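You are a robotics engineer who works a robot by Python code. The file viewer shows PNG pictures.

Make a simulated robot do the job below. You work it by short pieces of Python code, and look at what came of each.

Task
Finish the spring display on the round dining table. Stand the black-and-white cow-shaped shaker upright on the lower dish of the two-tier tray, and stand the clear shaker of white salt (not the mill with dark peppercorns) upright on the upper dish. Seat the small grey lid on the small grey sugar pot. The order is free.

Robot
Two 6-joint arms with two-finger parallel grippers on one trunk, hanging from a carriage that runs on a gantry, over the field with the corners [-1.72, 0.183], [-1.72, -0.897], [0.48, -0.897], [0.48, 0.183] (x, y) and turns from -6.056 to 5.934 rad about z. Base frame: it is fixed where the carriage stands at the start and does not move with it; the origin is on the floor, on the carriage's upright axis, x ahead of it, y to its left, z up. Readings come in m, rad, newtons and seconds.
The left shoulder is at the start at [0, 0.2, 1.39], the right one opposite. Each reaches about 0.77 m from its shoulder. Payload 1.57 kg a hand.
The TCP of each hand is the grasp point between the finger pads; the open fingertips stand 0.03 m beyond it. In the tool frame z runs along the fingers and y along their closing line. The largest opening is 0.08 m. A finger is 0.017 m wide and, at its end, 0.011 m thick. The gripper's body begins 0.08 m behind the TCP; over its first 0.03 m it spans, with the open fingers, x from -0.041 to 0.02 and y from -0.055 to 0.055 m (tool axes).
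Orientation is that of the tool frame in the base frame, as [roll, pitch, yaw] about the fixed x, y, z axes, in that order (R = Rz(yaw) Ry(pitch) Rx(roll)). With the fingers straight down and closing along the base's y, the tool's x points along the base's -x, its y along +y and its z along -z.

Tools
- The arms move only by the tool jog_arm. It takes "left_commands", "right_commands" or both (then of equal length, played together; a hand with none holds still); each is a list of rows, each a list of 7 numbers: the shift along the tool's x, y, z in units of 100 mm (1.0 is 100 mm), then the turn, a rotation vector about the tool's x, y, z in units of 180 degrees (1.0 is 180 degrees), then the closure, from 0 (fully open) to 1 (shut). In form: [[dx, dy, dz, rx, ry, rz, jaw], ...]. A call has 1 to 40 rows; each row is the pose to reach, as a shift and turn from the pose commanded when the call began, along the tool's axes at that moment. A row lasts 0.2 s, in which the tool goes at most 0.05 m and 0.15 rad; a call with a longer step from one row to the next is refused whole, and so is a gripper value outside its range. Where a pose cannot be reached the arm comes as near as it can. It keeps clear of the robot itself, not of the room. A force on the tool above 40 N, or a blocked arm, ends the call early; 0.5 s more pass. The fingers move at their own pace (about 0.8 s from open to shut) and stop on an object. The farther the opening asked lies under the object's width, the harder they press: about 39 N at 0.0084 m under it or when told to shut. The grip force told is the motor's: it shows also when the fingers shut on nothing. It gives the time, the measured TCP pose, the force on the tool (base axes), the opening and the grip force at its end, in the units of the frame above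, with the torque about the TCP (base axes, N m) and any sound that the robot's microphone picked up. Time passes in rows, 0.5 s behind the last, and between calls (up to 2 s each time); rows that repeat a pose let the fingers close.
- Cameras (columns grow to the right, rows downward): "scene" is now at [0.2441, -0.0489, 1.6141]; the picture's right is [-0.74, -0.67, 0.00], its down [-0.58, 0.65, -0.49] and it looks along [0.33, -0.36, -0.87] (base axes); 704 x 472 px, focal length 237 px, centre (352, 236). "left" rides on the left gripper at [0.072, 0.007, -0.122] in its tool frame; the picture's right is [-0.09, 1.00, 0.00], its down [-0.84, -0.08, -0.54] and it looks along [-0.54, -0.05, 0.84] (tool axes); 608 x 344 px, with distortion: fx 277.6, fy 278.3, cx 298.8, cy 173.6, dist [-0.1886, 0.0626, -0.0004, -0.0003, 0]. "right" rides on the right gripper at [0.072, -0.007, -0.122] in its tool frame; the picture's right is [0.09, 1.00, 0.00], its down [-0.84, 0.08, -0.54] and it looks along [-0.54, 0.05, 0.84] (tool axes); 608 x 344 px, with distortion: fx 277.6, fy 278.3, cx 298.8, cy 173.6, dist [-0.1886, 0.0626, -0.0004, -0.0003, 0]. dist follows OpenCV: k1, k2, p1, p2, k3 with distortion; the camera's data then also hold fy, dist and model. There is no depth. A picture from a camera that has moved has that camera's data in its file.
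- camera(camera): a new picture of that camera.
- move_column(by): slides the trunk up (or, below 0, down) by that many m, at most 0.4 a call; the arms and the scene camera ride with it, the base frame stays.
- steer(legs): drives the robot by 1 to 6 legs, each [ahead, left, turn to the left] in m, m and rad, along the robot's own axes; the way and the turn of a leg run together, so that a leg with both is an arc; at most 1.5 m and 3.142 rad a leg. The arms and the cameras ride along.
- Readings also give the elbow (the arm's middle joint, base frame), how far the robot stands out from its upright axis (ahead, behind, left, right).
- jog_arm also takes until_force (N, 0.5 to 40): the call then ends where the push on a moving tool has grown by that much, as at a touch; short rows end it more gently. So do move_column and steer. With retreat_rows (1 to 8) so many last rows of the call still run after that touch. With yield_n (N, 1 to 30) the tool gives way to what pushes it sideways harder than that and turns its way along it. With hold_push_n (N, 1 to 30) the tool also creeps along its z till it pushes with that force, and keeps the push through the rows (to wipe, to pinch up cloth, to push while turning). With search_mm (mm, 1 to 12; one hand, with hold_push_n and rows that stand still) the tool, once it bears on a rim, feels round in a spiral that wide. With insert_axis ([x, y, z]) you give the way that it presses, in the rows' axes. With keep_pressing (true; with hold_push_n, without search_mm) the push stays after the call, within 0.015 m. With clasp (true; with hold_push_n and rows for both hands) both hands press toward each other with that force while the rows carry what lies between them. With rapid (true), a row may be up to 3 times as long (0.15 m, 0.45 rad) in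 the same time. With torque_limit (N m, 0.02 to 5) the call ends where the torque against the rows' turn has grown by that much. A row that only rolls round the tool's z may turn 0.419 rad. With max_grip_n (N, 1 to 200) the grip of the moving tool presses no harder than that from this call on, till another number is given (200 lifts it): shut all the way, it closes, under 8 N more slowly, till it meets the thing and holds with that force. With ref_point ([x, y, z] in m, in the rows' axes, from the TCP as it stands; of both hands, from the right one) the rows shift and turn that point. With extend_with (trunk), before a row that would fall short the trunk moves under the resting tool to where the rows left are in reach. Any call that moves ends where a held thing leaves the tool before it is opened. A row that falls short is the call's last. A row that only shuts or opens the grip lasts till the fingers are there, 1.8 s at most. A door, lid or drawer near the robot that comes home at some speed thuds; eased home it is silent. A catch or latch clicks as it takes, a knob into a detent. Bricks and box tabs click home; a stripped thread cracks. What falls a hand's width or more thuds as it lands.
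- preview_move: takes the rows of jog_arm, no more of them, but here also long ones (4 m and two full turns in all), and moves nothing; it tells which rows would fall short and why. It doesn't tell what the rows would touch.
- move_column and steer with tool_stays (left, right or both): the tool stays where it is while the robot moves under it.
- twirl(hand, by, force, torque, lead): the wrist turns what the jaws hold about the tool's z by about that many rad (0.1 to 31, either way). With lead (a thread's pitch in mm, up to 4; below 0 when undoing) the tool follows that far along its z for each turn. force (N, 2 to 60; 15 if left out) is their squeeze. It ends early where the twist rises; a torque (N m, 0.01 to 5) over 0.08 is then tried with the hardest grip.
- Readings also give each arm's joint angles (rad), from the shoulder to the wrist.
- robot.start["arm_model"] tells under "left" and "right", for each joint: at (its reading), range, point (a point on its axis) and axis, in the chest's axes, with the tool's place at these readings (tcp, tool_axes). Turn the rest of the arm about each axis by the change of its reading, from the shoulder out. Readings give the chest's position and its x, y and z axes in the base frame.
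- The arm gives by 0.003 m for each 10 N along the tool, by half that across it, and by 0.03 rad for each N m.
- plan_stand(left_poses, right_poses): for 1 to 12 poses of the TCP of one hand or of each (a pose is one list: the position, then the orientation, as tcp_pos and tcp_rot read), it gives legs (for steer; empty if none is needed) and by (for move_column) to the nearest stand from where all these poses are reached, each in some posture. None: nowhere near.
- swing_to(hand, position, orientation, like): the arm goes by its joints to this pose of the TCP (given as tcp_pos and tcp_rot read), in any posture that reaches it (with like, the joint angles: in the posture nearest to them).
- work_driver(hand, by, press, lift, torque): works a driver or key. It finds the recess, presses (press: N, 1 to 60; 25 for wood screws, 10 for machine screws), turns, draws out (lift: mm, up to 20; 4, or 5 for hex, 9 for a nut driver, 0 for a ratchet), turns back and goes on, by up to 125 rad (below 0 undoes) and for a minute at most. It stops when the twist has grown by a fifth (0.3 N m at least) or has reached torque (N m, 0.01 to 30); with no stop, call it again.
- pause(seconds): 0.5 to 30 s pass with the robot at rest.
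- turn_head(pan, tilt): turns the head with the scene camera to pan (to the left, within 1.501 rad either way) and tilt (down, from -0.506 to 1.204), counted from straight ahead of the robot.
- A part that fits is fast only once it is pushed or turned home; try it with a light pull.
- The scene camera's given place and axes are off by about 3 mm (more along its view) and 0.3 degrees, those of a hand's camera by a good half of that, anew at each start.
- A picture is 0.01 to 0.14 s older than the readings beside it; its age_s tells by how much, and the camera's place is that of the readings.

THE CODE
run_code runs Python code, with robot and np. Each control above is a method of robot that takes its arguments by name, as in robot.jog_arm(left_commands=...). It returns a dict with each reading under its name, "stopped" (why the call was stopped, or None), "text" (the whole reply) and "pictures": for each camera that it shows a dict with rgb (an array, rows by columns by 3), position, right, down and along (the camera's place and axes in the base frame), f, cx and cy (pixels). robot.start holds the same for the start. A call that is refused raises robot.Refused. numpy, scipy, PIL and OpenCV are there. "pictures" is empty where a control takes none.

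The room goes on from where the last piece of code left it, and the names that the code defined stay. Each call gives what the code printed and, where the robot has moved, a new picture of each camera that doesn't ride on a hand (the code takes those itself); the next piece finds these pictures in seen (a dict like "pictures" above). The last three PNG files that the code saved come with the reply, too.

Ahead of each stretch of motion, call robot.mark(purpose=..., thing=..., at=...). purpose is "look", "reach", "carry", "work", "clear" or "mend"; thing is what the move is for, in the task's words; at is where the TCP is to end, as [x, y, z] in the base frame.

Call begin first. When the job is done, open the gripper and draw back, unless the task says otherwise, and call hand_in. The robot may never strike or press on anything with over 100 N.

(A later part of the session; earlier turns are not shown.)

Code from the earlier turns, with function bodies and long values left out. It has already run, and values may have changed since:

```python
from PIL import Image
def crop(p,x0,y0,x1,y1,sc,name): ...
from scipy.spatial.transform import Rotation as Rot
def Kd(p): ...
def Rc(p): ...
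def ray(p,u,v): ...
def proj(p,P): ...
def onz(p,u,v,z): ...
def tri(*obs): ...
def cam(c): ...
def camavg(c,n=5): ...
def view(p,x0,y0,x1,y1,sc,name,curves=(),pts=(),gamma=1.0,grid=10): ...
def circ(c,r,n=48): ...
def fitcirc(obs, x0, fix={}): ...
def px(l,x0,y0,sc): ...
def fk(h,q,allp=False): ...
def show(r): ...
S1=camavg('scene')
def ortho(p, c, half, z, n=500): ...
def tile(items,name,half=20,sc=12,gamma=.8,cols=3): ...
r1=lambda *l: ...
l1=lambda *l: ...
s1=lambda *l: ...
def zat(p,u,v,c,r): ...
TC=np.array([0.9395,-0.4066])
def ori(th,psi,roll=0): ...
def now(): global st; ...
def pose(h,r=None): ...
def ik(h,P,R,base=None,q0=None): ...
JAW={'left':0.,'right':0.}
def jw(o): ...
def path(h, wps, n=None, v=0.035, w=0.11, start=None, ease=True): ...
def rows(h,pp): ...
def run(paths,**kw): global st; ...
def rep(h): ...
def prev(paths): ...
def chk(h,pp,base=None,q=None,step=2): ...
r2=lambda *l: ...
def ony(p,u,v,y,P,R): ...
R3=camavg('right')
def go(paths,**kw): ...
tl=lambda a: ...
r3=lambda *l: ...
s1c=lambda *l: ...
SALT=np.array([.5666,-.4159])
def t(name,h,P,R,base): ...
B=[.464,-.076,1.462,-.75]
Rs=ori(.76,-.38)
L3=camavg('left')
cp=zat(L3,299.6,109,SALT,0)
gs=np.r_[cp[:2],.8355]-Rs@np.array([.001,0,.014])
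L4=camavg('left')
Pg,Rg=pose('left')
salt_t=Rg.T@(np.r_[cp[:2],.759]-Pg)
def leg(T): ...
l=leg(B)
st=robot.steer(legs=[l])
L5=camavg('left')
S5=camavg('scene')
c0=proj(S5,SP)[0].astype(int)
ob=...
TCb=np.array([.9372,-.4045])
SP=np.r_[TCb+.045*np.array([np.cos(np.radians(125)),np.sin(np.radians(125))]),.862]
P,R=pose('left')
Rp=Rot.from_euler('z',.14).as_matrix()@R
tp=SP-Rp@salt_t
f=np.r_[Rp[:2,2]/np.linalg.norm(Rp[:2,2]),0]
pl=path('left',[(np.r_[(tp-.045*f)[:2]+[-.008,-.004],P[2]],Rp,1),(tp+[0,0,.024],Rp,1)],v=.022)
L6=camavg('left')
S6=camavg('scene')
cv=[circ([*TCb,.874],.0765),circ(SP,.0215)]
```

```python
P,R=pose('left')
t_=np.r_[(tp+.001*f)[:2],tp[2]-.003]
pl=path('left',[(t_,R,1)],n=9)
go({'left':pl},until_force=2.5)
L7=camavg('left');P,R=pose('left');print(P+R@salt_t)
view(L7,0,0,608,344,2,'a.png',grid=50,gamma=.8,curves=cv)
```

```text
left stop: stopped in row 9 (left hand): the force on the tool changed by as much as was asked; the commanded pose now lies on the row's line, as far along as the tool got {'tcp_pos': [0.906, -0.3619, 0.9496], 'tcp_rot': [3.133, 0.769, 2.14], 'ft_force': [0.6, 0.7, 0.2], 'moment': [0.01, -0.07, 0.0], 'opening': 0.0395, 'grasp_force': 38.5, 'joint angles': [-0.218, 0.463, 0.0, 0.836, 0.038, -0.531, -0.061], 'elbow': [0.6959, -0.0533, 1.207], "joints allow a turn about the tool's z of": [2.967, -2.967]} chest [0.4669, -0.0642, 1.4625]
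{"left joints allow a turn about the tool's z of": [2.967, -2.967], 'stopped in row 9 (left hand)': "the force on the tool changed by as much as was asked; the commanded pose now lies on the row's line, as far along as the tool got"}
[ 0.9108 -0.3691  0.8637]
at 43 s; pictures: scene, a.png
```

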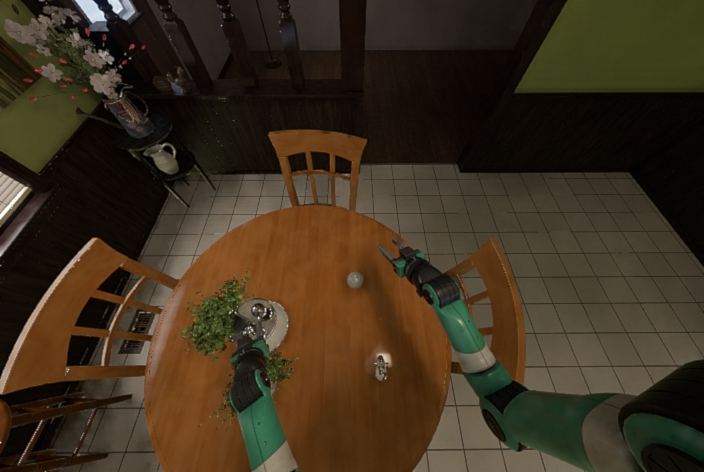

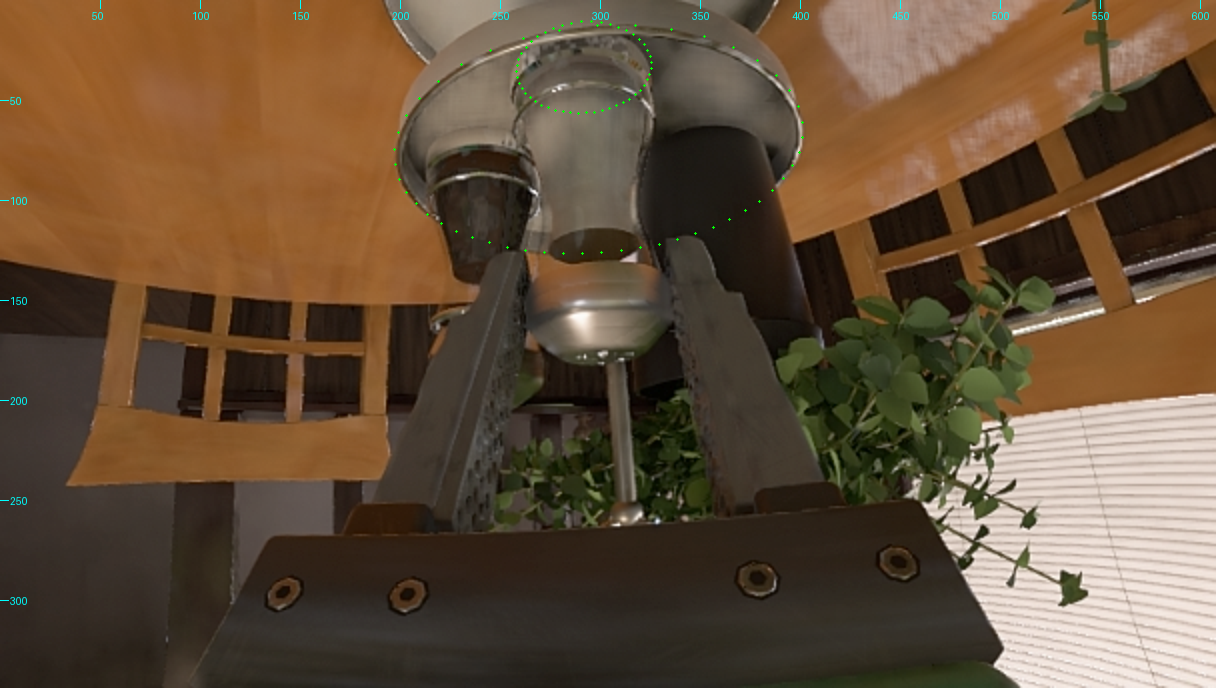

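```python
COW=np.array([.518,-.26,.791])
o=np.hstack([ortho(S6,[.518,-.27],.06,.795,600),ortho(S1,[.518,-.27],.06,.795,600)]);Image.fromarray(o).save('a.png');print(S6['position'])
Rk=ori(.95,-1.52)
prek=COW-Rk[:,2]*.085;hi=prek+[0,0,.117];print(prek)
j=jw(.052)
pl=[(P,R,j)]+path('left',[(P-.055*R[:,2],R,j),([.78,-.275,1.0],ori(.84,-1.15),j),([.62,-.225,.985],ori(.91,-1.38),0),(hi,Rk,0)],v=.034)
pl=[(a,b,min(c_,j)) for a,b,c_ in pl]
chk('left',pl);prev({'left':pl})
```

```text
[ 0.6129 -0.2656  1.6862]
[ 0.5145 -0.1909  0.8404]
[ 0.903 -0.354  0.961] [-0.21  0.4   0.    1.    0.04 -0.63 -0.06] 0.0 elb [ 0.69 -0.04  1.2 ] j5 [ 0.73 -0.09  1.15] j6 [ 0.82 -0.22  1.12]
[ 0.886 -0.331  0.989] [-0.22  0.26  0.    1.34  0.03 -0.83 -0.05] 0.0 elb [ 0.67 -0.01  1.18] j5 [ 0.71 -0.07  1.15] j6 [ 0.8  -0.2   1.15]
[ 0.844 -0.303  0.997] [-0.25  0.08  0.    1.6   0.04 -0.88 -0.06] 0.0 elb [0.63 0.03 1.16] j5 [ 0.68 -0.03  1.14] j6 [ 0.76 -0.16  1.15]
[ 0.779 -0.275  1.   ] [-0.34 -0.13  0.    1.81  0.07 -0.84 -0.09] 0.0 elb [0.6  0.09 1.16] j5 [0.64 0.02 1.13] j6 [ 0.71 -0.12  1.15]
[ 0.712 -0.252  0.996] [-0.51 -0.3   0.    1.92 -0.01 -0.75  0.01] 0.0 elb [0.58 0.14 1.16] j5 [0.61 0.06 1.13] j6 [ 0.66 -0.09  1.14]
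[ 0.645 -0.233  0.989] [-0.8  -0.41  0.    1.94 -0.26 -0.66  0.33] 0.0 elb [0.6  0.17 1.17] j5 [0.6  0.1  1.13] j6 [ 0.61 -0.06  1.13]
[ 0.587 -0.215  0.979] [-1.16 -0.45  0.    1.91 -0.62 -0.68  0.81] 0.0 elb [0.64 0.18 1.18] j5 [0.61 0.11 1.13] j6 [ 0.56 -0.04  1.11]
[ 0.542 -0.2    0.966] [-1.47 -0.44  0.    1.83 -0.85 -0.8   1.16] 0.0 elb [0.66 0.16 1.17] j5 [0.62 0.11 1.13] j6 [ 0.53 -0.02  1.1 ]
[ 0.514 -0.191  0.957] [-1.65 -0.41  0.    1.76 -0.94 -0.88  1.32] 0.0 elb [0.67 0.14 1.17] j5 [0.62 0.1  1.12] j6 [ 0.51 -0.01  1.09]
every row is in reach
at 43 s; pictures: scene, a.png
```

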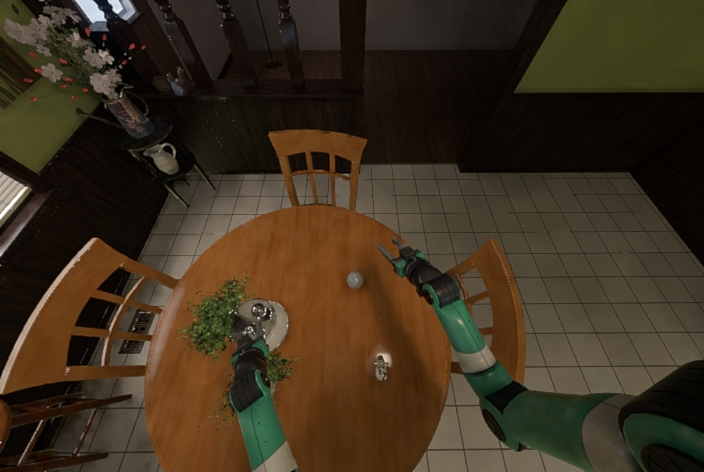

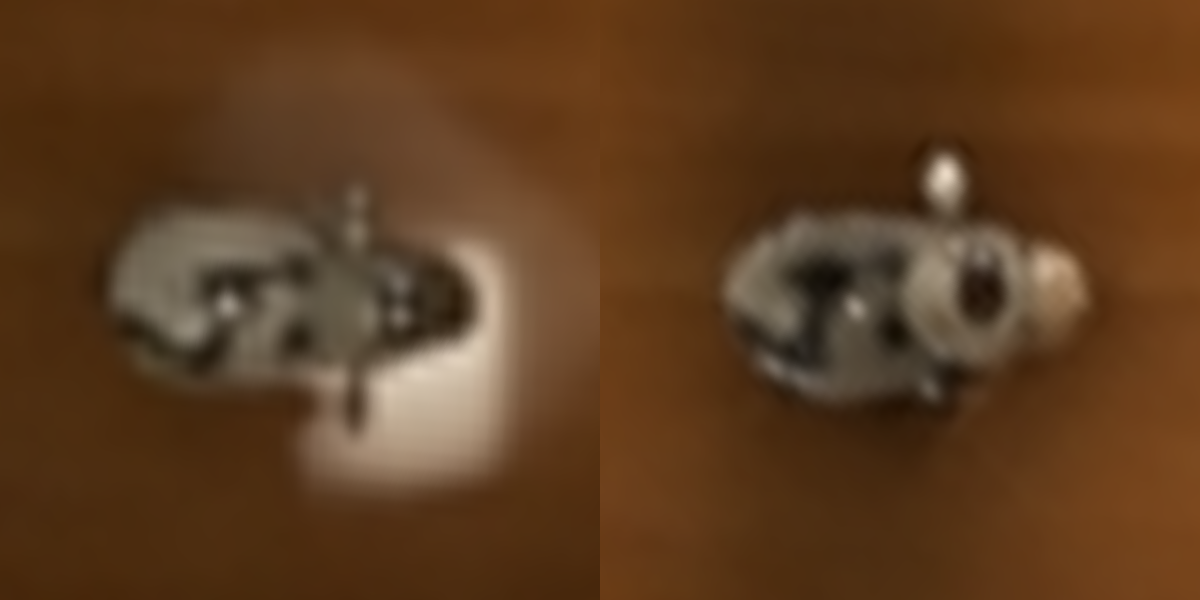

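```python
COW=np.array([.518,-.258,.791]);Rk=ori(.95,-1.555)
prek=COW-Rk[:,2]*.08;hi=prek+[0,0,.117]
robot.mark(purpose='clear',thing='clear shaker of white salt',at=(P-.055*R[:,2]).tolist())
JAW['left']=j
go({'left':[(P,R,j)]+path('left',[(P-.055*R[:,2],R,j)],n=4)})
robot.mark(purpose='reach',thing='cow-shaped shaker',at=(COW-Rk[:,2]*.015).tolist())
go({'left':path('left',[([.78,-.275,1.0],ori(.84,-1.15),j),([.62,-.225,.985],ori(.91,-1.38),jw(.07)),(hi,Rk,jw(.07))],v=.034)})
assert st['stopped'] is None
S7=camavg('scene')
st=robot.move_column(by=-0.117);rep('left')
L8=camavg('left')
view(L8,0,0,608,344,2,'a.png',grid=50,gamma=.8,pts=[COW])
view(L8,230,40,370,190,7,'b.png',gamma=.7,pts=[COW])
view(S7,c0[0]-50,c0[1]-50,c0[0]+50,c0[1]+50,9,'c.png',curves=cv,gamma=.8)
```

```text
left stop: None {'tcp_pos': [0.8854, -0.3296, 0.9898], 'tcp_rot': [3.133, 0.769, 2.14], 'ft_force': [-1.1, -0.4, 0.3], 'moment': [-0.04, 0.02, 0.01], 'opening': 0.0524, 'grasp_force': 0.1, 'joint angles': [-0.215, 0.255, 0.0, 1.347, 0.03, -0.834, -0.051], 'elbow': [0.663, -0.0084, 1.1804], "joints allow a turn about the tool's z of": [2.967, -2.967]} chest [0.4668, -0.0641, 1.4625]
{"left joints allow a turn about the tool's z of": [2.967, -2.967]}
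left stop: None {'tcp_pos': [0.5168, -0.1934, 0.9562], 'tcp_rot': [-3.141, 0.946, 1.588], 'ft_force': [0.9, 0.7, 1.0], 'moment': [0.01, 0.04, 0.0], 'opening': 0.0687, 'grasp_force': 0.1, 'joint angles': [-1.585, -0.421, 0.0, 1.768, -0.911, -0.805, 1.251], 'elbow': [0.6669, 0.1483, 1.1728], "joints allow a turn about the tool's z of": [4.189, -1.745]} chest [0.4668, -0.0641, 1.4625]
{"left joints allow a turn about the tool's z of": [4.189, -1.745]}
left stop: None {'tcp_pos': [0.5165, -0.1941, 0.8388], 'tcp_rot': [-3.141, 0.943, 1.591], 'ft_force': [-1.0, 0.0, 0.5], 'moment': [0.02, -0.01, -0.01], 'opening': 0.0687, 'grasp_force': 0.1, 'joint angles': [-1.58, -0.422, 0.0, 1.772, -0.904, -0.801, 1.243], 'elbow': [0.6661, 0.154, 1.0552]} chest [0.4665, -0.0635, 1.3452]
at 50 s; pictures: scene, a.png, b.png, c.png
```

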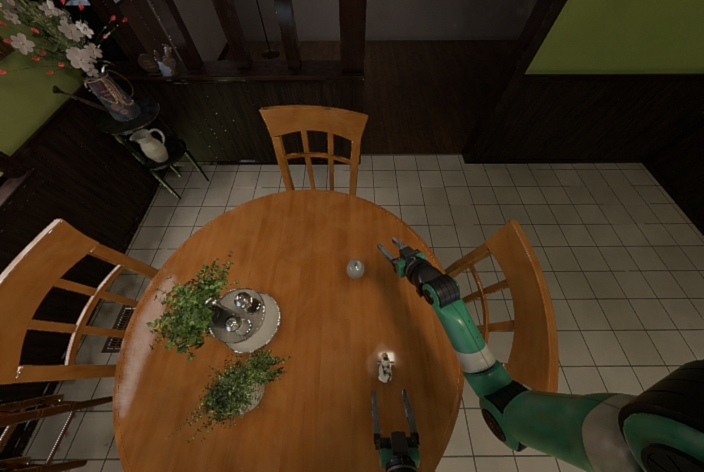

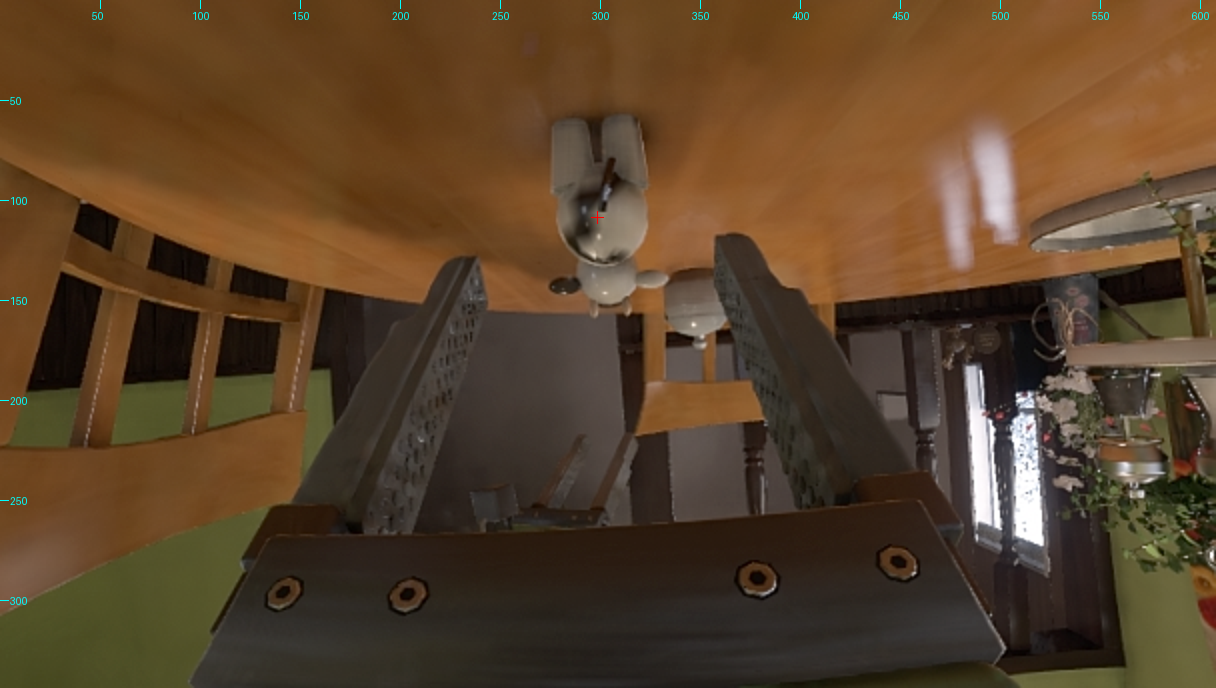

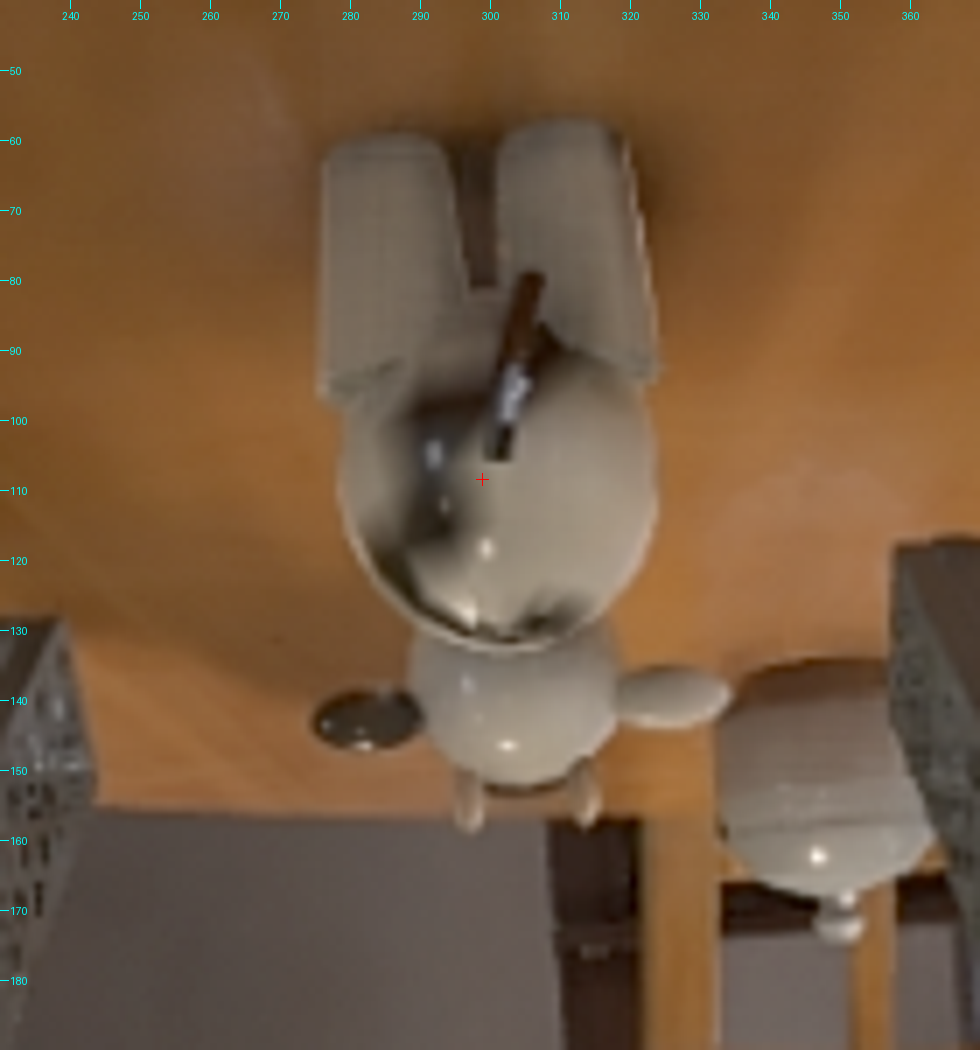

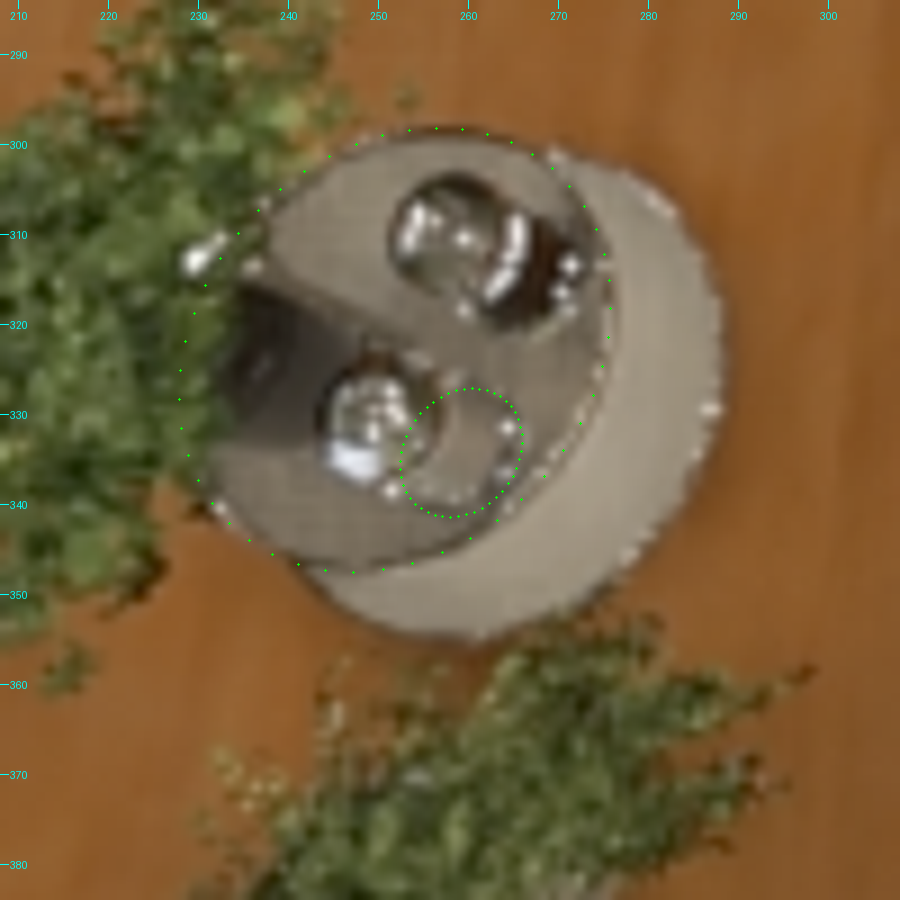

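```python
S8=camavg('scene')
def onyb(p,u,v,y):
    o,d=ray(p,u,v);return o+d*(y-o[1])/d[1]
l8=lambda *l:px(l,230,40,7)
print('horns',tri((L8,*l8((470,832))[0]),(R3,*r3((412,688))[0])),tri((L8,*l8((586,827))[0]),(R3,*r3((308,694))[0])))
print('ears',tri((L8,*l8((367,720))[0]),(R3,*r3((490,546))[0])),tri((L8,*l8((673,696))[0]),(R3,*r3((215,608))[0])))
a,b=[onyb(L8,*q,-.258) for q in l8((337,480),(658,465))];print('body',a,b,onyb(L8,*l8((505,652))[0],-.258))
print('feet',[onz(L8,*q,.759) for q in l8((385,133),(560,118))])
print('upper underside',zat(L8,560,171.5,TCb,.0765),'rim',zat(L8,560,107.5,TCb,.092))
COW=np.r_[(a+b)[:2]/2,.791];Rk=ori(.98,-1.55)
gk=COW-Rk@np.array([.001,0,.009]);print(gk)
go({'left':path('left',[(gk,Rk,jw(.055))],n=8)})
L9=camavg('left');S9=camavg('scene')
view(L9,200,50,400,250,5,'b.png',gamma=.7,pts=[COW])
Image.fromarray(np.hstack([ortho(S8,[.518,-.258],.06,.791,600),ortho(S9,[.518,-.258],.06,.791,600)])).save('a.png')
```

```text
horns (array([ 0.513 , -0.2851,  0.8269]), [0.0005, 0.0005]) (array([ 0.5268, -0.2863,  0.8265]), [0.0002, 0.0002])
ears (array([ 0.5017, -0.2828,  0.8124]), [0.0003, 0.0003]) (array([ 0.5391, -0.2851,  0.8128]), [0.0011, 0.0011])
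body [ 0.5021 -0.258   0.7896] [ 0.5372 -0.258   0.7909] [ 0.519  -0.258   0.8102]
feet [array([ 0.5111, -0.2387,  0.759 ]), array([ 0.529 , -0.2387,  0.759 ])]
upper underside (array([ 0.8658, -0.3911,  0.8574]), array([ 0.9503, -0.4744,  0.8587])) rim (array([ 0.9784, -0.4862,  0.7462]), array([ 0.8532, -0.3671,  0.7752]))
[ 0.5195 -0.2511  0.7968]
left stop: None {'tcp_pos': [0.5206, -0.2512, 0.7972], 'tcp_rot': [-3.138, 0.981, 1.593], 'ft_force': [0.0, -0.1, 0.2], 'moment': [0.0, 0.01, 0.02], 'opening': 0.0544, 'grasp_force': 0.0, 'joint angles': [-1.351, -0.227, 0.0, 1.408, -1.052, -0.515, 1.316], 'elbow': [0.6179, 0.1125, 1.0451], "joints allow a turn about the tool's z of": [4.363, -1.571]} chest [0.4665, -0.0635, 1.3452]
{"left joints allow a turn about the tool's z of": [4.363, -1.571]}
at 52 s; pictures: scene, b.png, a.png
```

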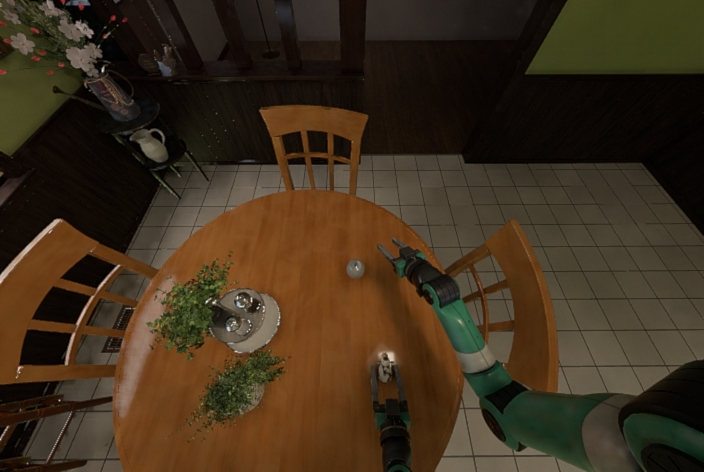

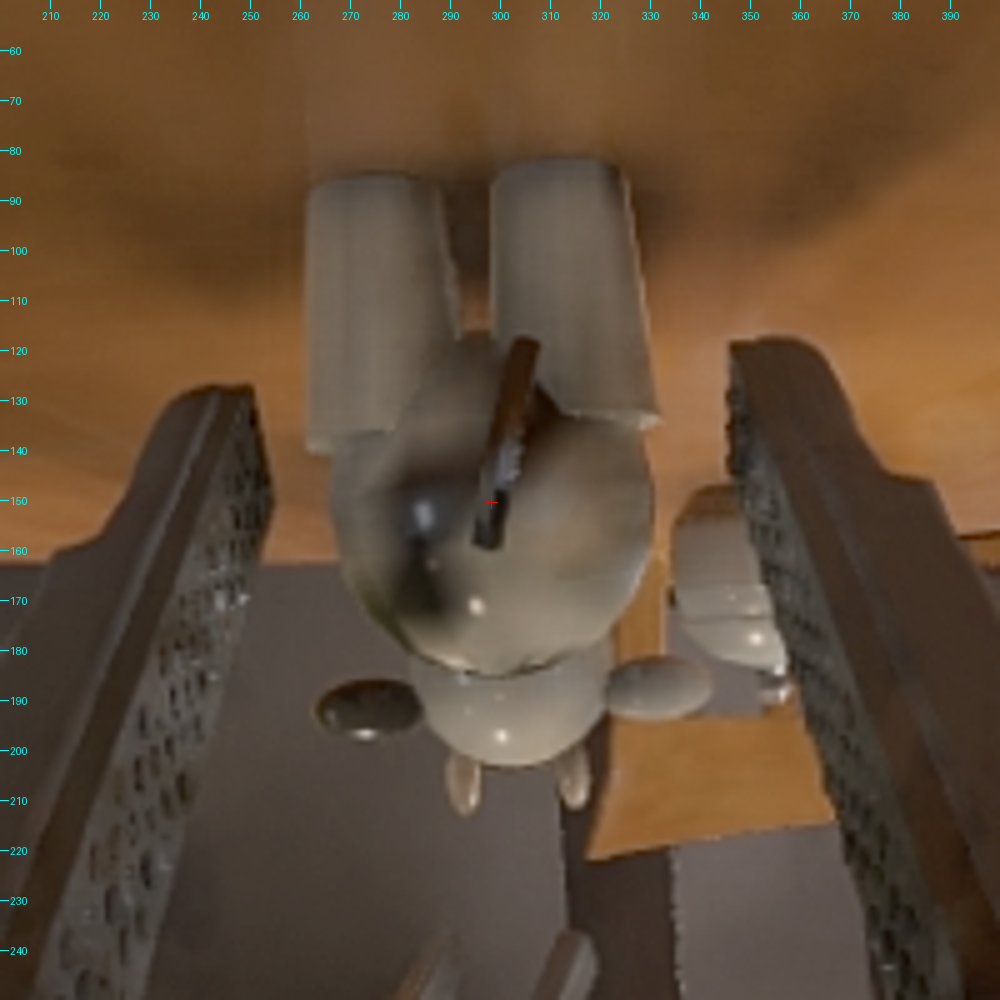

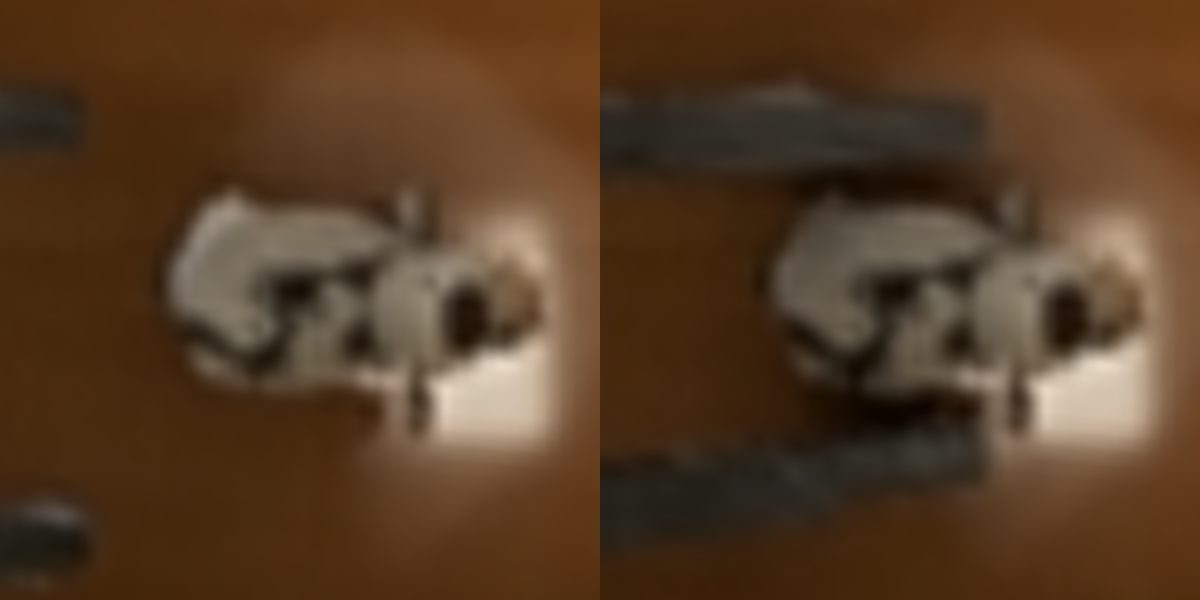

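```python
P,R=pose('left')
go({'left':[(P+[-.0008,-.001,0],R,1.)]})
L10=camavg('left')
view(L10,200,50,400,250,5,'b.png',gamma=.7,pts=[COW])
Pg,Rg=pose('left')
cow_t=Rg.T@(np.r_[COW[:2],.759]-Pg);print(cow_t)
C=[.47,-.45,1.345,.55]
l=leg(C);print(l)
```

```text
left stop: None {'tcp_pos': [0.5181, -0.2517, 0.7981], 'tcp_rot': [-3.135, 0.984, 1.595], 'ft_force': [0.2, 0.1, 3.5], 'moment': [-0.01, 0.0, -0.01], 'opening': 0.035, 'grasp_force': 38.9, 'joint angles': [-1.354, -0.222, 0.0, 1.403, -1.059, -0.515, 1.325], 'elbow': [0.6224, 0.1118, 1.0436], "joints allow a turn about the tool's z of": [4.363, -1.571]} chest [0.4666, -0.0635, 1.3452]
{"left joints allow a turn about the tool's z of": [4.363, -1.571]}
[0.0291 0.0016 0.0269]
[ 0.419 -0.155] [('left_tcp_pos', [0.528, -0.317, 0.798]), ('left_elbow', [0.511, 0.06, 1.044]), ('right_tcp_pos', [0.612, -0.644, 0.932]), ('right_elbow', [0.328, -0.329, 1.043])]
[ 0.403 -0.257] [('left_tcp_pos', [0.558, -0.376, 0.798]), ('left_elbow', [0.422, -0.024, 1.044]), ('right_tcp_pos', [0.742, -0.659, 0.932]), ('right_elbow', [0.373, -0.451, 1.043])]
[ 0.421 -0.359] [('left_tcp_pos', [0.605, -0.423, 0.798]), ('left_elbow', [0.364, -0.132, 1.044]), ('right_tcp_pos', [0.87, -0.632, 0.932]), ('right_elbow', [0.453, -0.553, 1.043])]
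[ 0.47 -0.45] [('left_tcp_pos', [0.665, -0.452, 0.798]), ('left_elbow', [0.344, -0.252, 1.044]), ('right_tcp_pos', [0.982, -0.566, 0.932]), ('right_elbow', [0.562, -0.623, 1.043])]
[0.043887798128776356, -0.4125484450270968, 1.2943737767429244]
at 53 s; pictures: scene, b.png
```

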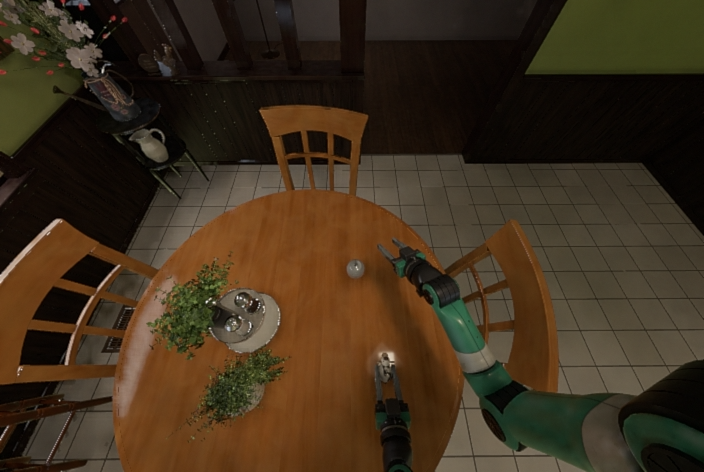

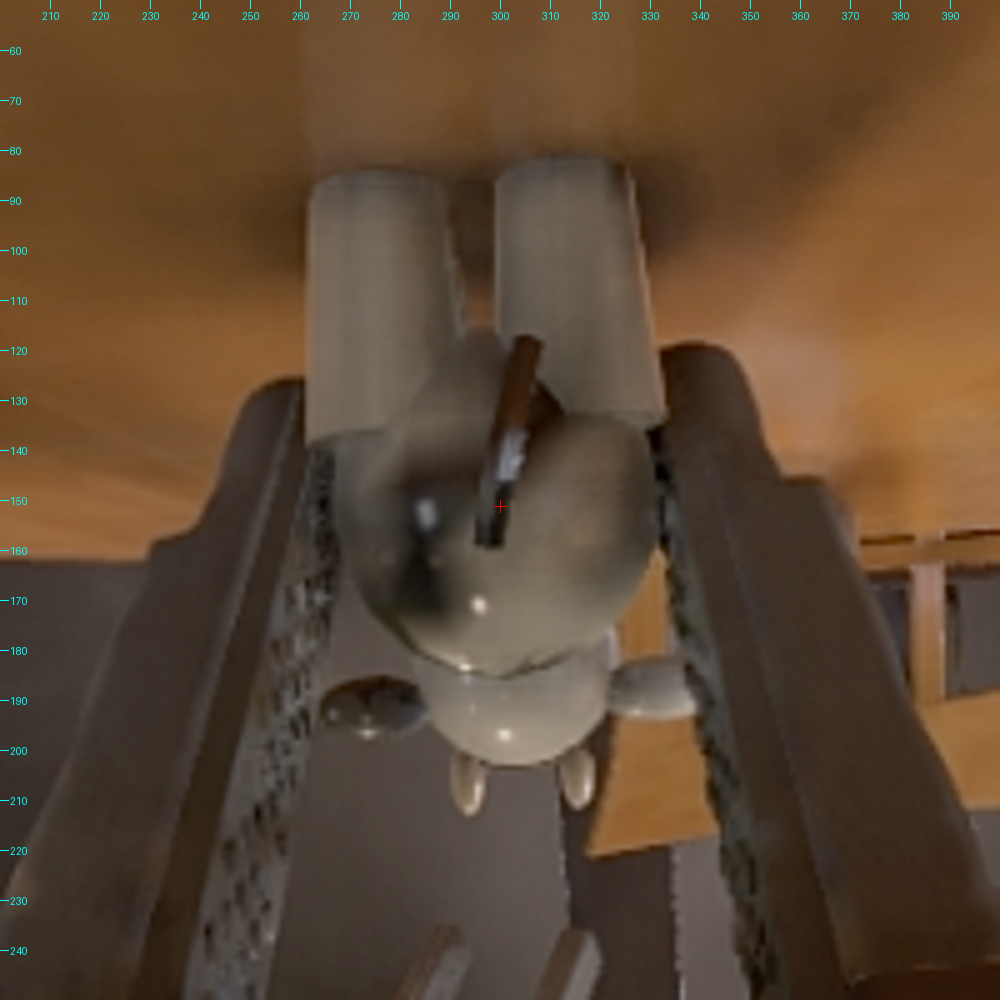

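```python
rz=lambda a:Rot.from_euler('z',a).as_matrix()
robot.mark(purpose='carry',thing='cow-shaped shaker',at=[.878,-.419,.801])
pl=path('left',[(Pg+[.006,0,.022],rz(.02)@Rg,1),([.63,-.25,.836],rz(.46)@Rg,1)],v=.028,w=.09)
chk('left',pl)
go({'left':pl})
assert st['left_opening']>.03 and st['stopped'] is None
C=[.468,-.43,1.345,.2]
l=leg(C);print(l)
st=robot.steer(legs=[l]);rep('left')
L11=camavg('left');S11=camavg('scene');R12=camavg('right')
cv=[circ([*TCb,.858],.0765),circ([*TCb,.774],.092)]
view(L11,0,0,608,344,2,'a.png',grid=50,gamma=.8,curves=cv)
view(L11,200,50,400,250,5,'b.png',gamma=.7,curves=cv)
```

```text
[ 0.527 -0.252  0.822] [-1.34 -0.26  0.    1.55 -0.92 -0.59  1.17] 0.0 elb [0.62 0.12 1.04] j5 [0.59 0.07 0.99] j6 [ 0.52 -0.06  0.95]
[ 0.554 -0.251  0.831] [-1.3  -0.28  0.    1.61 -0.92 -0.66  1.19] 0.0 elb [0.63 0.13 1.04] j5 [0.6  0.07 0.99] j6 [ 0.53 -0.07  0.96]
[ 0.596 -0.251  0.835] [-1.23 -0.28  0.    1.63 -0.95 -0.76  1.26] 0.0 elb [0.62 0.13 1.04] j5 [0.6  0.07 1.  ] j6 [ 0.54 -0.07  0.96]
[ 0.63  -0.25   0.836] [-1.16 -0.26  0.    1.61 -0.97 -0.82  1.31] 0.0 elb [0.62 0.13 1.04] j5 [0.6  0.06 1.  ] j6 [ 0.54 -0.08  0.96]
left stop: None {'tcp_pos': [0.6298, -0.2497, 0.8346], 'tcp_rot': [-3.138, 0.98, 2.054], 'ft_force': [0.3, 0.6, -0.4], 'moment': [0.03, 0.02, 0.01], 'opening': 0.035, 'grasp_force': 38.9, 'joint angles': [-1.159, -0.262, 0.0, 1.613, -0.965, -0.824, 1.309], 'elbow': [0.6152, 0.1243, 1.0447], "joints allow a turn about the tool's z of": [4.189, -1.571]} chest [0.4665, -0.0636, 1.3452]
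{"left joints allow a turn about the tool's z of": [4.189, -1.571]}
[ 0.434 -0.153] [('left_tcp_pos', [0.636, -0.295, 0.835]), ('left_elbow', [0.535, 0.065, 1.045]), ('right_tcp_pos', [0.584, -0.656, 0.932]), ('right_elbow', [0.328, -0.318, 1.043])]
[ 0.423 -0.247] [('left_tcp_pos', [0.653, -0.338, 0.835]), ('left_elbow', [0.47, -0.012, 1.045]), ('right_tcp_pos', [0.686, -0.701, 0.932]), ('right_elbow', [0.359, -0.433, 1.043])]
[ 0.435 -0.341] [('left_tcp_pos', [0.68, -0.376, 0.835]), ('left_elbow', [0.425, -0.102, 1.045]), ('right_tcp_pos', [0.797, -0.721, 0.932]), ('right_elbow', [0.416, -0.537, 1.043])]
[ 0.468 -0.43 ] [('left_tcp_pos', [0.714, -0.407, 0.835]), ('left_elbow', [0.403, -0.199, 1.045]), ('right_tcp_pos', [0.909, -0.715, 0.932]), ('right_elbow', [0.495, -0.624, 1.043])]
[0.10376016779835086, -0.36595598210779084, 0.9443737767429243]
left stop: None {'tcp_pos': [0.7104, -0.4127, 0.8351], 'tcp_rot': [-3.137, 0.983, 2.987], 'ft_force': [0.0, -0.4, -0.3], 'moment': [-0.02, 0.0, -0.01], 'opening': 0.035, 'grasp_force': 38.7, 'joint angles': [-1.162, -0.262, 0.0, 1.614, -0.965, -0.826, 1.309], 'elbow': [0.4031, -0.1968, 1.0461]} chest [0.4649, -0.4331, 1.3452]
at 58 s; pictures: scene, a.png, b.png
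```

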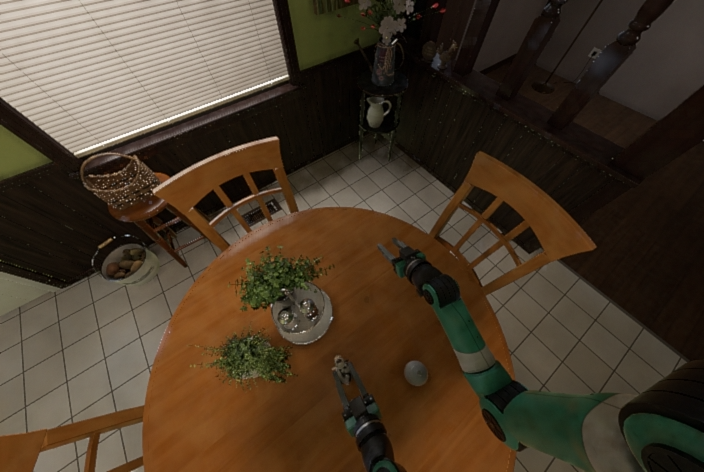

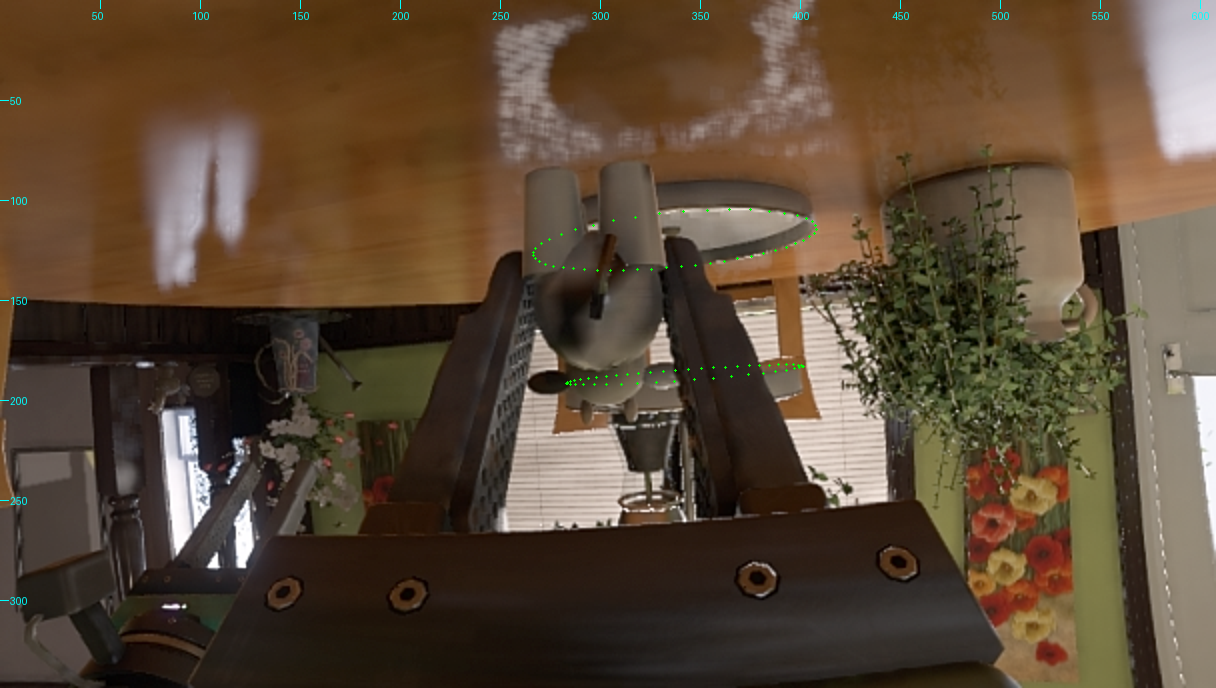

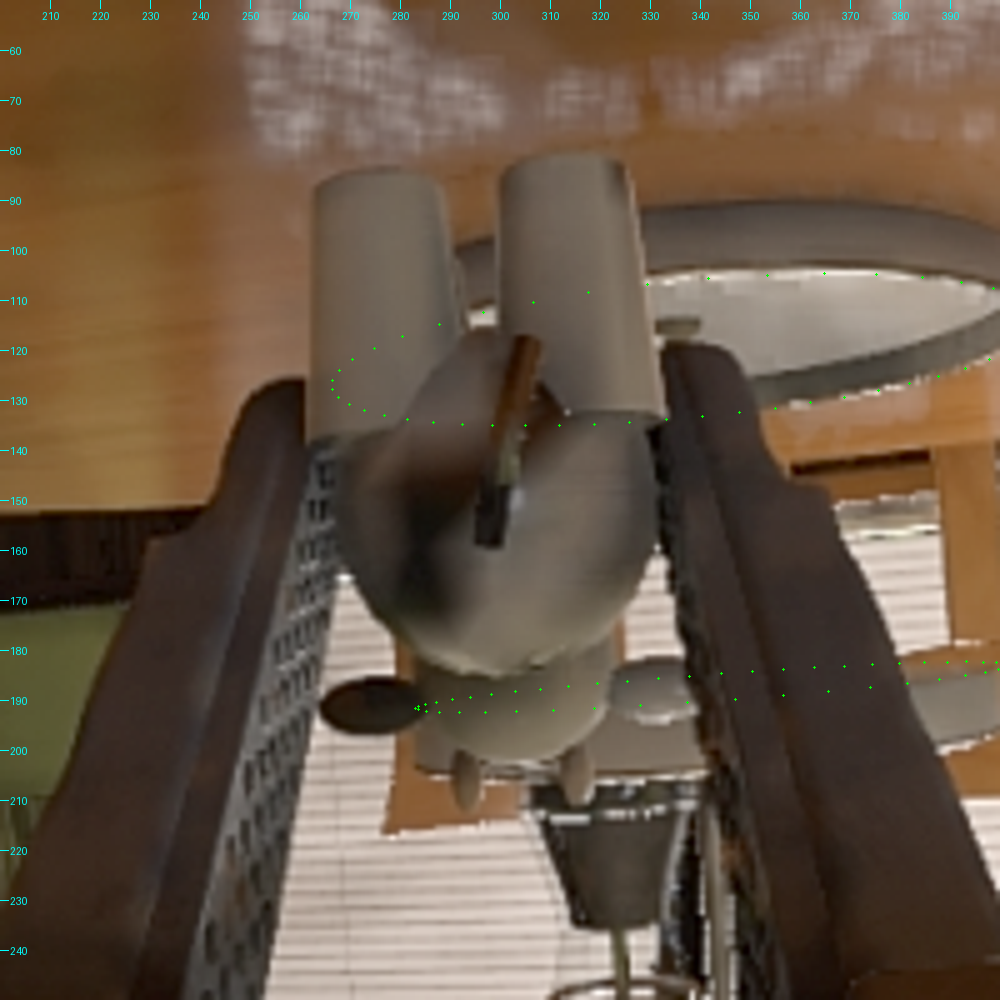

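```python
P,R=pose('left');Rq=R
f=np.r_[R[:2,2]/np.linalg.norm(R[:2,2]),0];lf_=np.array([-f[1],f[0],0])
def cowtcp(al,z,lat=-.022): return np.r_[TCb,z]+al*f+lat*lf_-Rq@(cow_t*[1,0,1])
a=cowtcp(-.125,.782);print(a,cowtcp(-.05,.762))
pl=path('left',[(a,Rq,1)],v=.025);chk('left',pl+[(cowtcp(-.05,.782),Rq,1),(cowtcp(-.05,.758),Rq,1)],step=1)
go({'left':pl})
P,R=pose('left');assert np.linalg.norm(P-a)<.004 and abs(P[2]-a[2])<.0025
L12=camavg('left')
go({'left':path('left',[(cowtcp(-.051,.782),Rq,1)],n=14)},until_force=3)
L13=camavg('left');R13=camavg('right')
view(L12,0,0,608,344,2,'a.png',grid=50,gamma=.8,curves=cv)
view(L13,0,0,608,344,2,'b.png',grid=50,gamma=.8,curves=cv)
print(proj(R13,[*TCb,.8]))
```

```text
[ 0.8041 -0.4052  0.8211] [ 0.8781 -0.4172  0.8011]
[ 0.72  -0.412  0.834] [-1.12 -0.24  0.    1.59 -0.96 -0.79  1.28] 0.0 elb [ 0.4  -0.2   1.04] j5 [ 0.44 -0.26  0.99] j6 [ 0.54 -0.38  0.96]
[ 0.737 -0.411  0.831] [-1.04 -0.21  0.    1.55 -0.93 -0.72  1.23] 0.0 elb [ 0.41 -0.21  1.04] j5 [ 0.45 -0.26  0.99] j6 [ 0.55 -0.38  0.96]
[ 0.757 -0.409  0.828] [-0.96 -0.17  0.    1.5  -0.9  -0.66  1.17] 0.0 elb [ 0.41 -0.22  1.04] j5 [ 0.46 -0.27  0.99] j6 [ 0.57 -0.38  0.95]
[ 0.777 -0.407  0.825] [-0.89 -0.12  0.    1.44 -0.87 -0.6   1.11] 0.0 elb [ 0.43 -0.24  1.04] j5 [ 0.47 -0.28  0.99] j6 [ 0.59 -0.38  0.95]
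[ 0.794 -0.406  0.823] [-0.84 -0.07  0.    1.38 -0.85 -0.55  1.06] 0.0 elb [ 0.44 -0.24  1.04] j5 [ 0.49 -0.28  0.99] j6 [ 0.61 -0.38  0.95]
[ 0.804 -0.405  0.821] [-0.81 -0.05  0.    1.35 -0.84 -0.53  1.04] 0.0 elb [ 0.44 -0.25  1.04] j5 [ 0.49 -0.29  0.99] j6 [ 0.62 -0.38  0.95]
[ 0.878 -0.417  0.821] [-0.7   0.21  0.    1.02 -0.83 -0.4   1.  ] 0.0 elb [ 0.51 -0.28  1.06] j5 [ 0.56 -0.31  1.  ] j6 [ 0.69 -0.39  0.95]
[ 0.878 -0.417  0.797] [-0.7   0.27  0.    0.8  -1.18 -0.32  1.37] 0.0 elb [ 0.53 -0.29  1.06] j5 [ 0.57 -0.32  1.  ] j6 [ 0.69 -0.39  0.92]
left stop: None {'tcp_pos': [0.8049, -0.4049, 0.8217], 'tcp_rot': [-3.135, 0.984, 2.988], 'ft_force': [-0.1, -0.3, -0.5], 'moment': [-0.01, 0.0, -0.01], 'opening': 0.035, 'grasp_force': 38.8, 'joint angles': [-0.806, -0.049, 0.0, 1.351, -0.827, -0.522, 1.028], 'elbow': [0.4399, -0.2479, 1.0411], "joints allow a turn about the tool's z of": [4.014, -1.92]} chest [0.4651, -0.4335, 1.3452]
{"left joints allow a turn about the tool's z of": [4.014, -1.92]}
left stop: None {'tcp_pos': [0.8766, -0.4183, 0.8204], 'tcp_rot': [-3.136, 0.983, 2.987], 'ft_force': [0.4, 0.6, 0.0], 'moment': [0.02, 0.02, -0.02], 'opening': 0.035, 'grasp_force': 38.8, 'joint angles': [-0.705, 0.202, 0.0, 1.031, -0.829, -0.405, 0.995], 'elbow': [0.5056, -0.2847, 1.0548], "joints allow a turn about the tool's z of": [4.014, -1.92]} chest [0.465, -0.4335, 1.3452]
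{"left joints allow a turn about the tool's z of": [4.014, -1.92]}
[[2527.7576 -585.2067]]
at 63 s; pictures: scene, a.png, b.png
```

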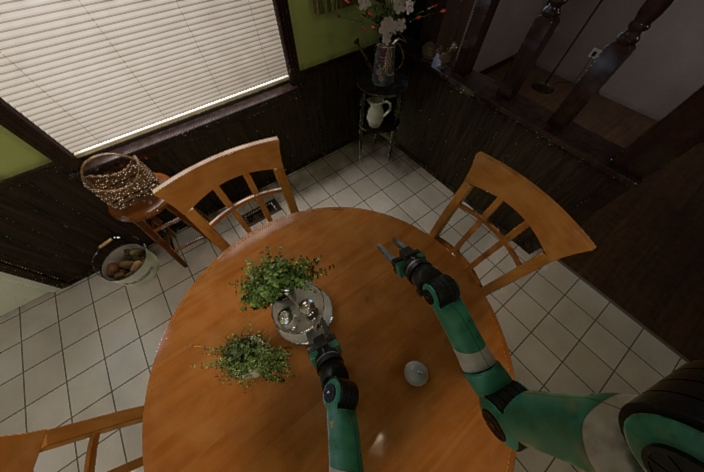

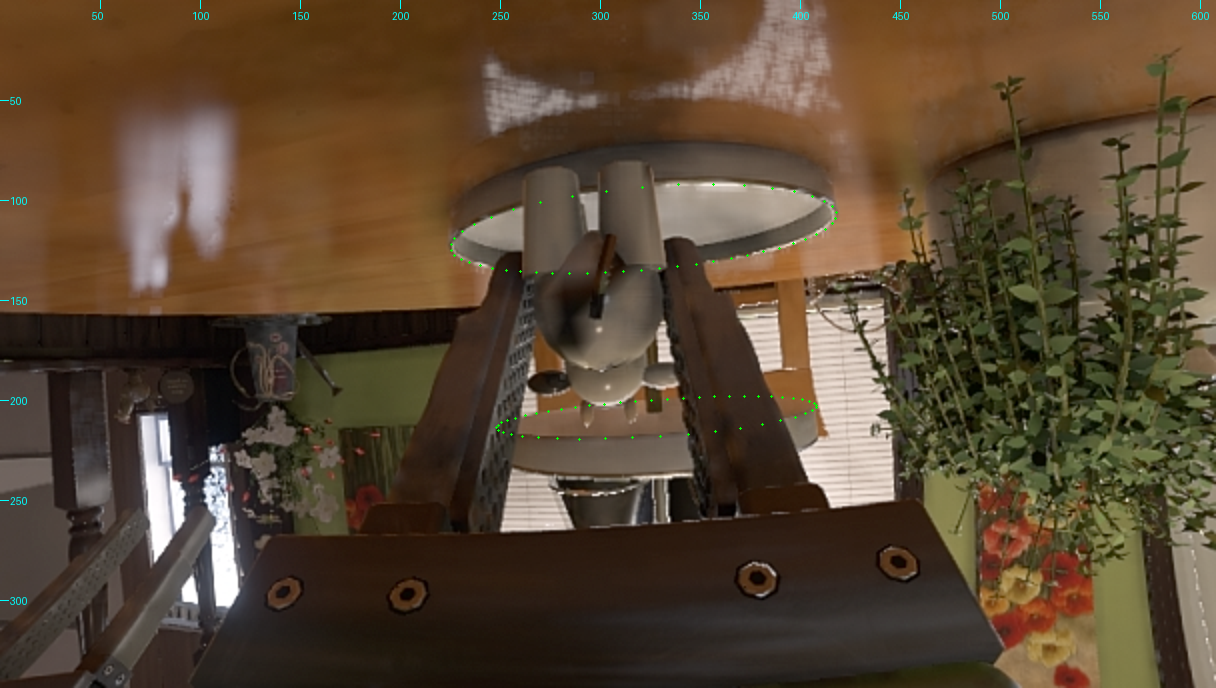

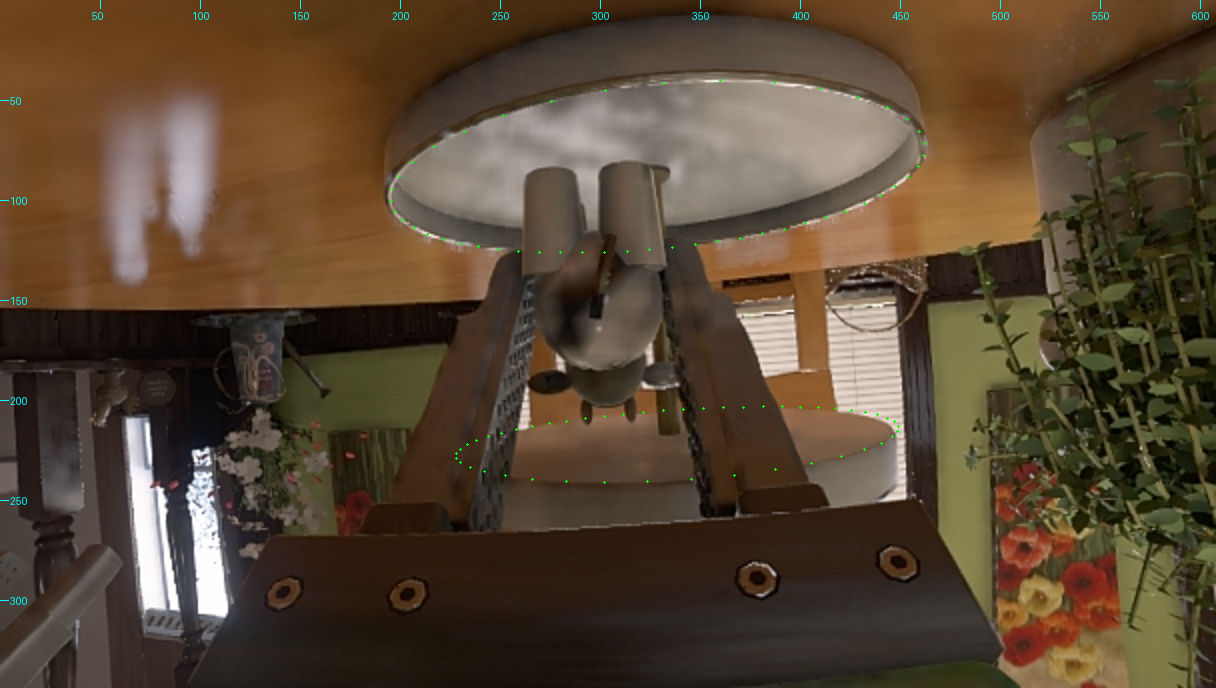

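```python
go({'left':path('left',[(cowtcp(-.048,.758),Rq,1)],n=8)},until_force=2.5)
P,R=pose('left');print(P+R@cow_t)
L14=camavg('left')
view(L14,0,0,608,344,2,'b.png',grid=50,gamma=.8,curves=cv)
```

```text
left stop: stopped in row 8 (left hand): the force on the tool changed by as much as was asked; the commanded pose now lies on the row's line, as far along as the tool got {'tcp_pos': [0.8802, -0.4164, 0.8003], 'tcp_rot': [-3.136, 0.983, 2.987], 'ft_force': [0.3, -0.3, -0.3], 'moment': [-0.01, 0.02, 0.0], 'opening': 0.035, 'grasp_force': 39.2, 'joint angles': [-0.696, 0.267, 0.0, 0.838, -1.1, -0.323, 1.279], 'elbow': [0.5276, -0.2926, 1.0638], "joints allow a turn about the tool's z of": [4.189, -1.745]} chest [0.465, -0.4335, 1.3451]
{"left joints allow a turn about the tool's z of": [4.189, -1.745], 'stopped in row 8 (left hand)': "the force on the tool changed by as much as was asked; the commanded pose now lies on the row's line, as far along as the tool got"}
[ 0.8866 -0.416   0.7612]
at 65 s; pictures: scene, b.png
```

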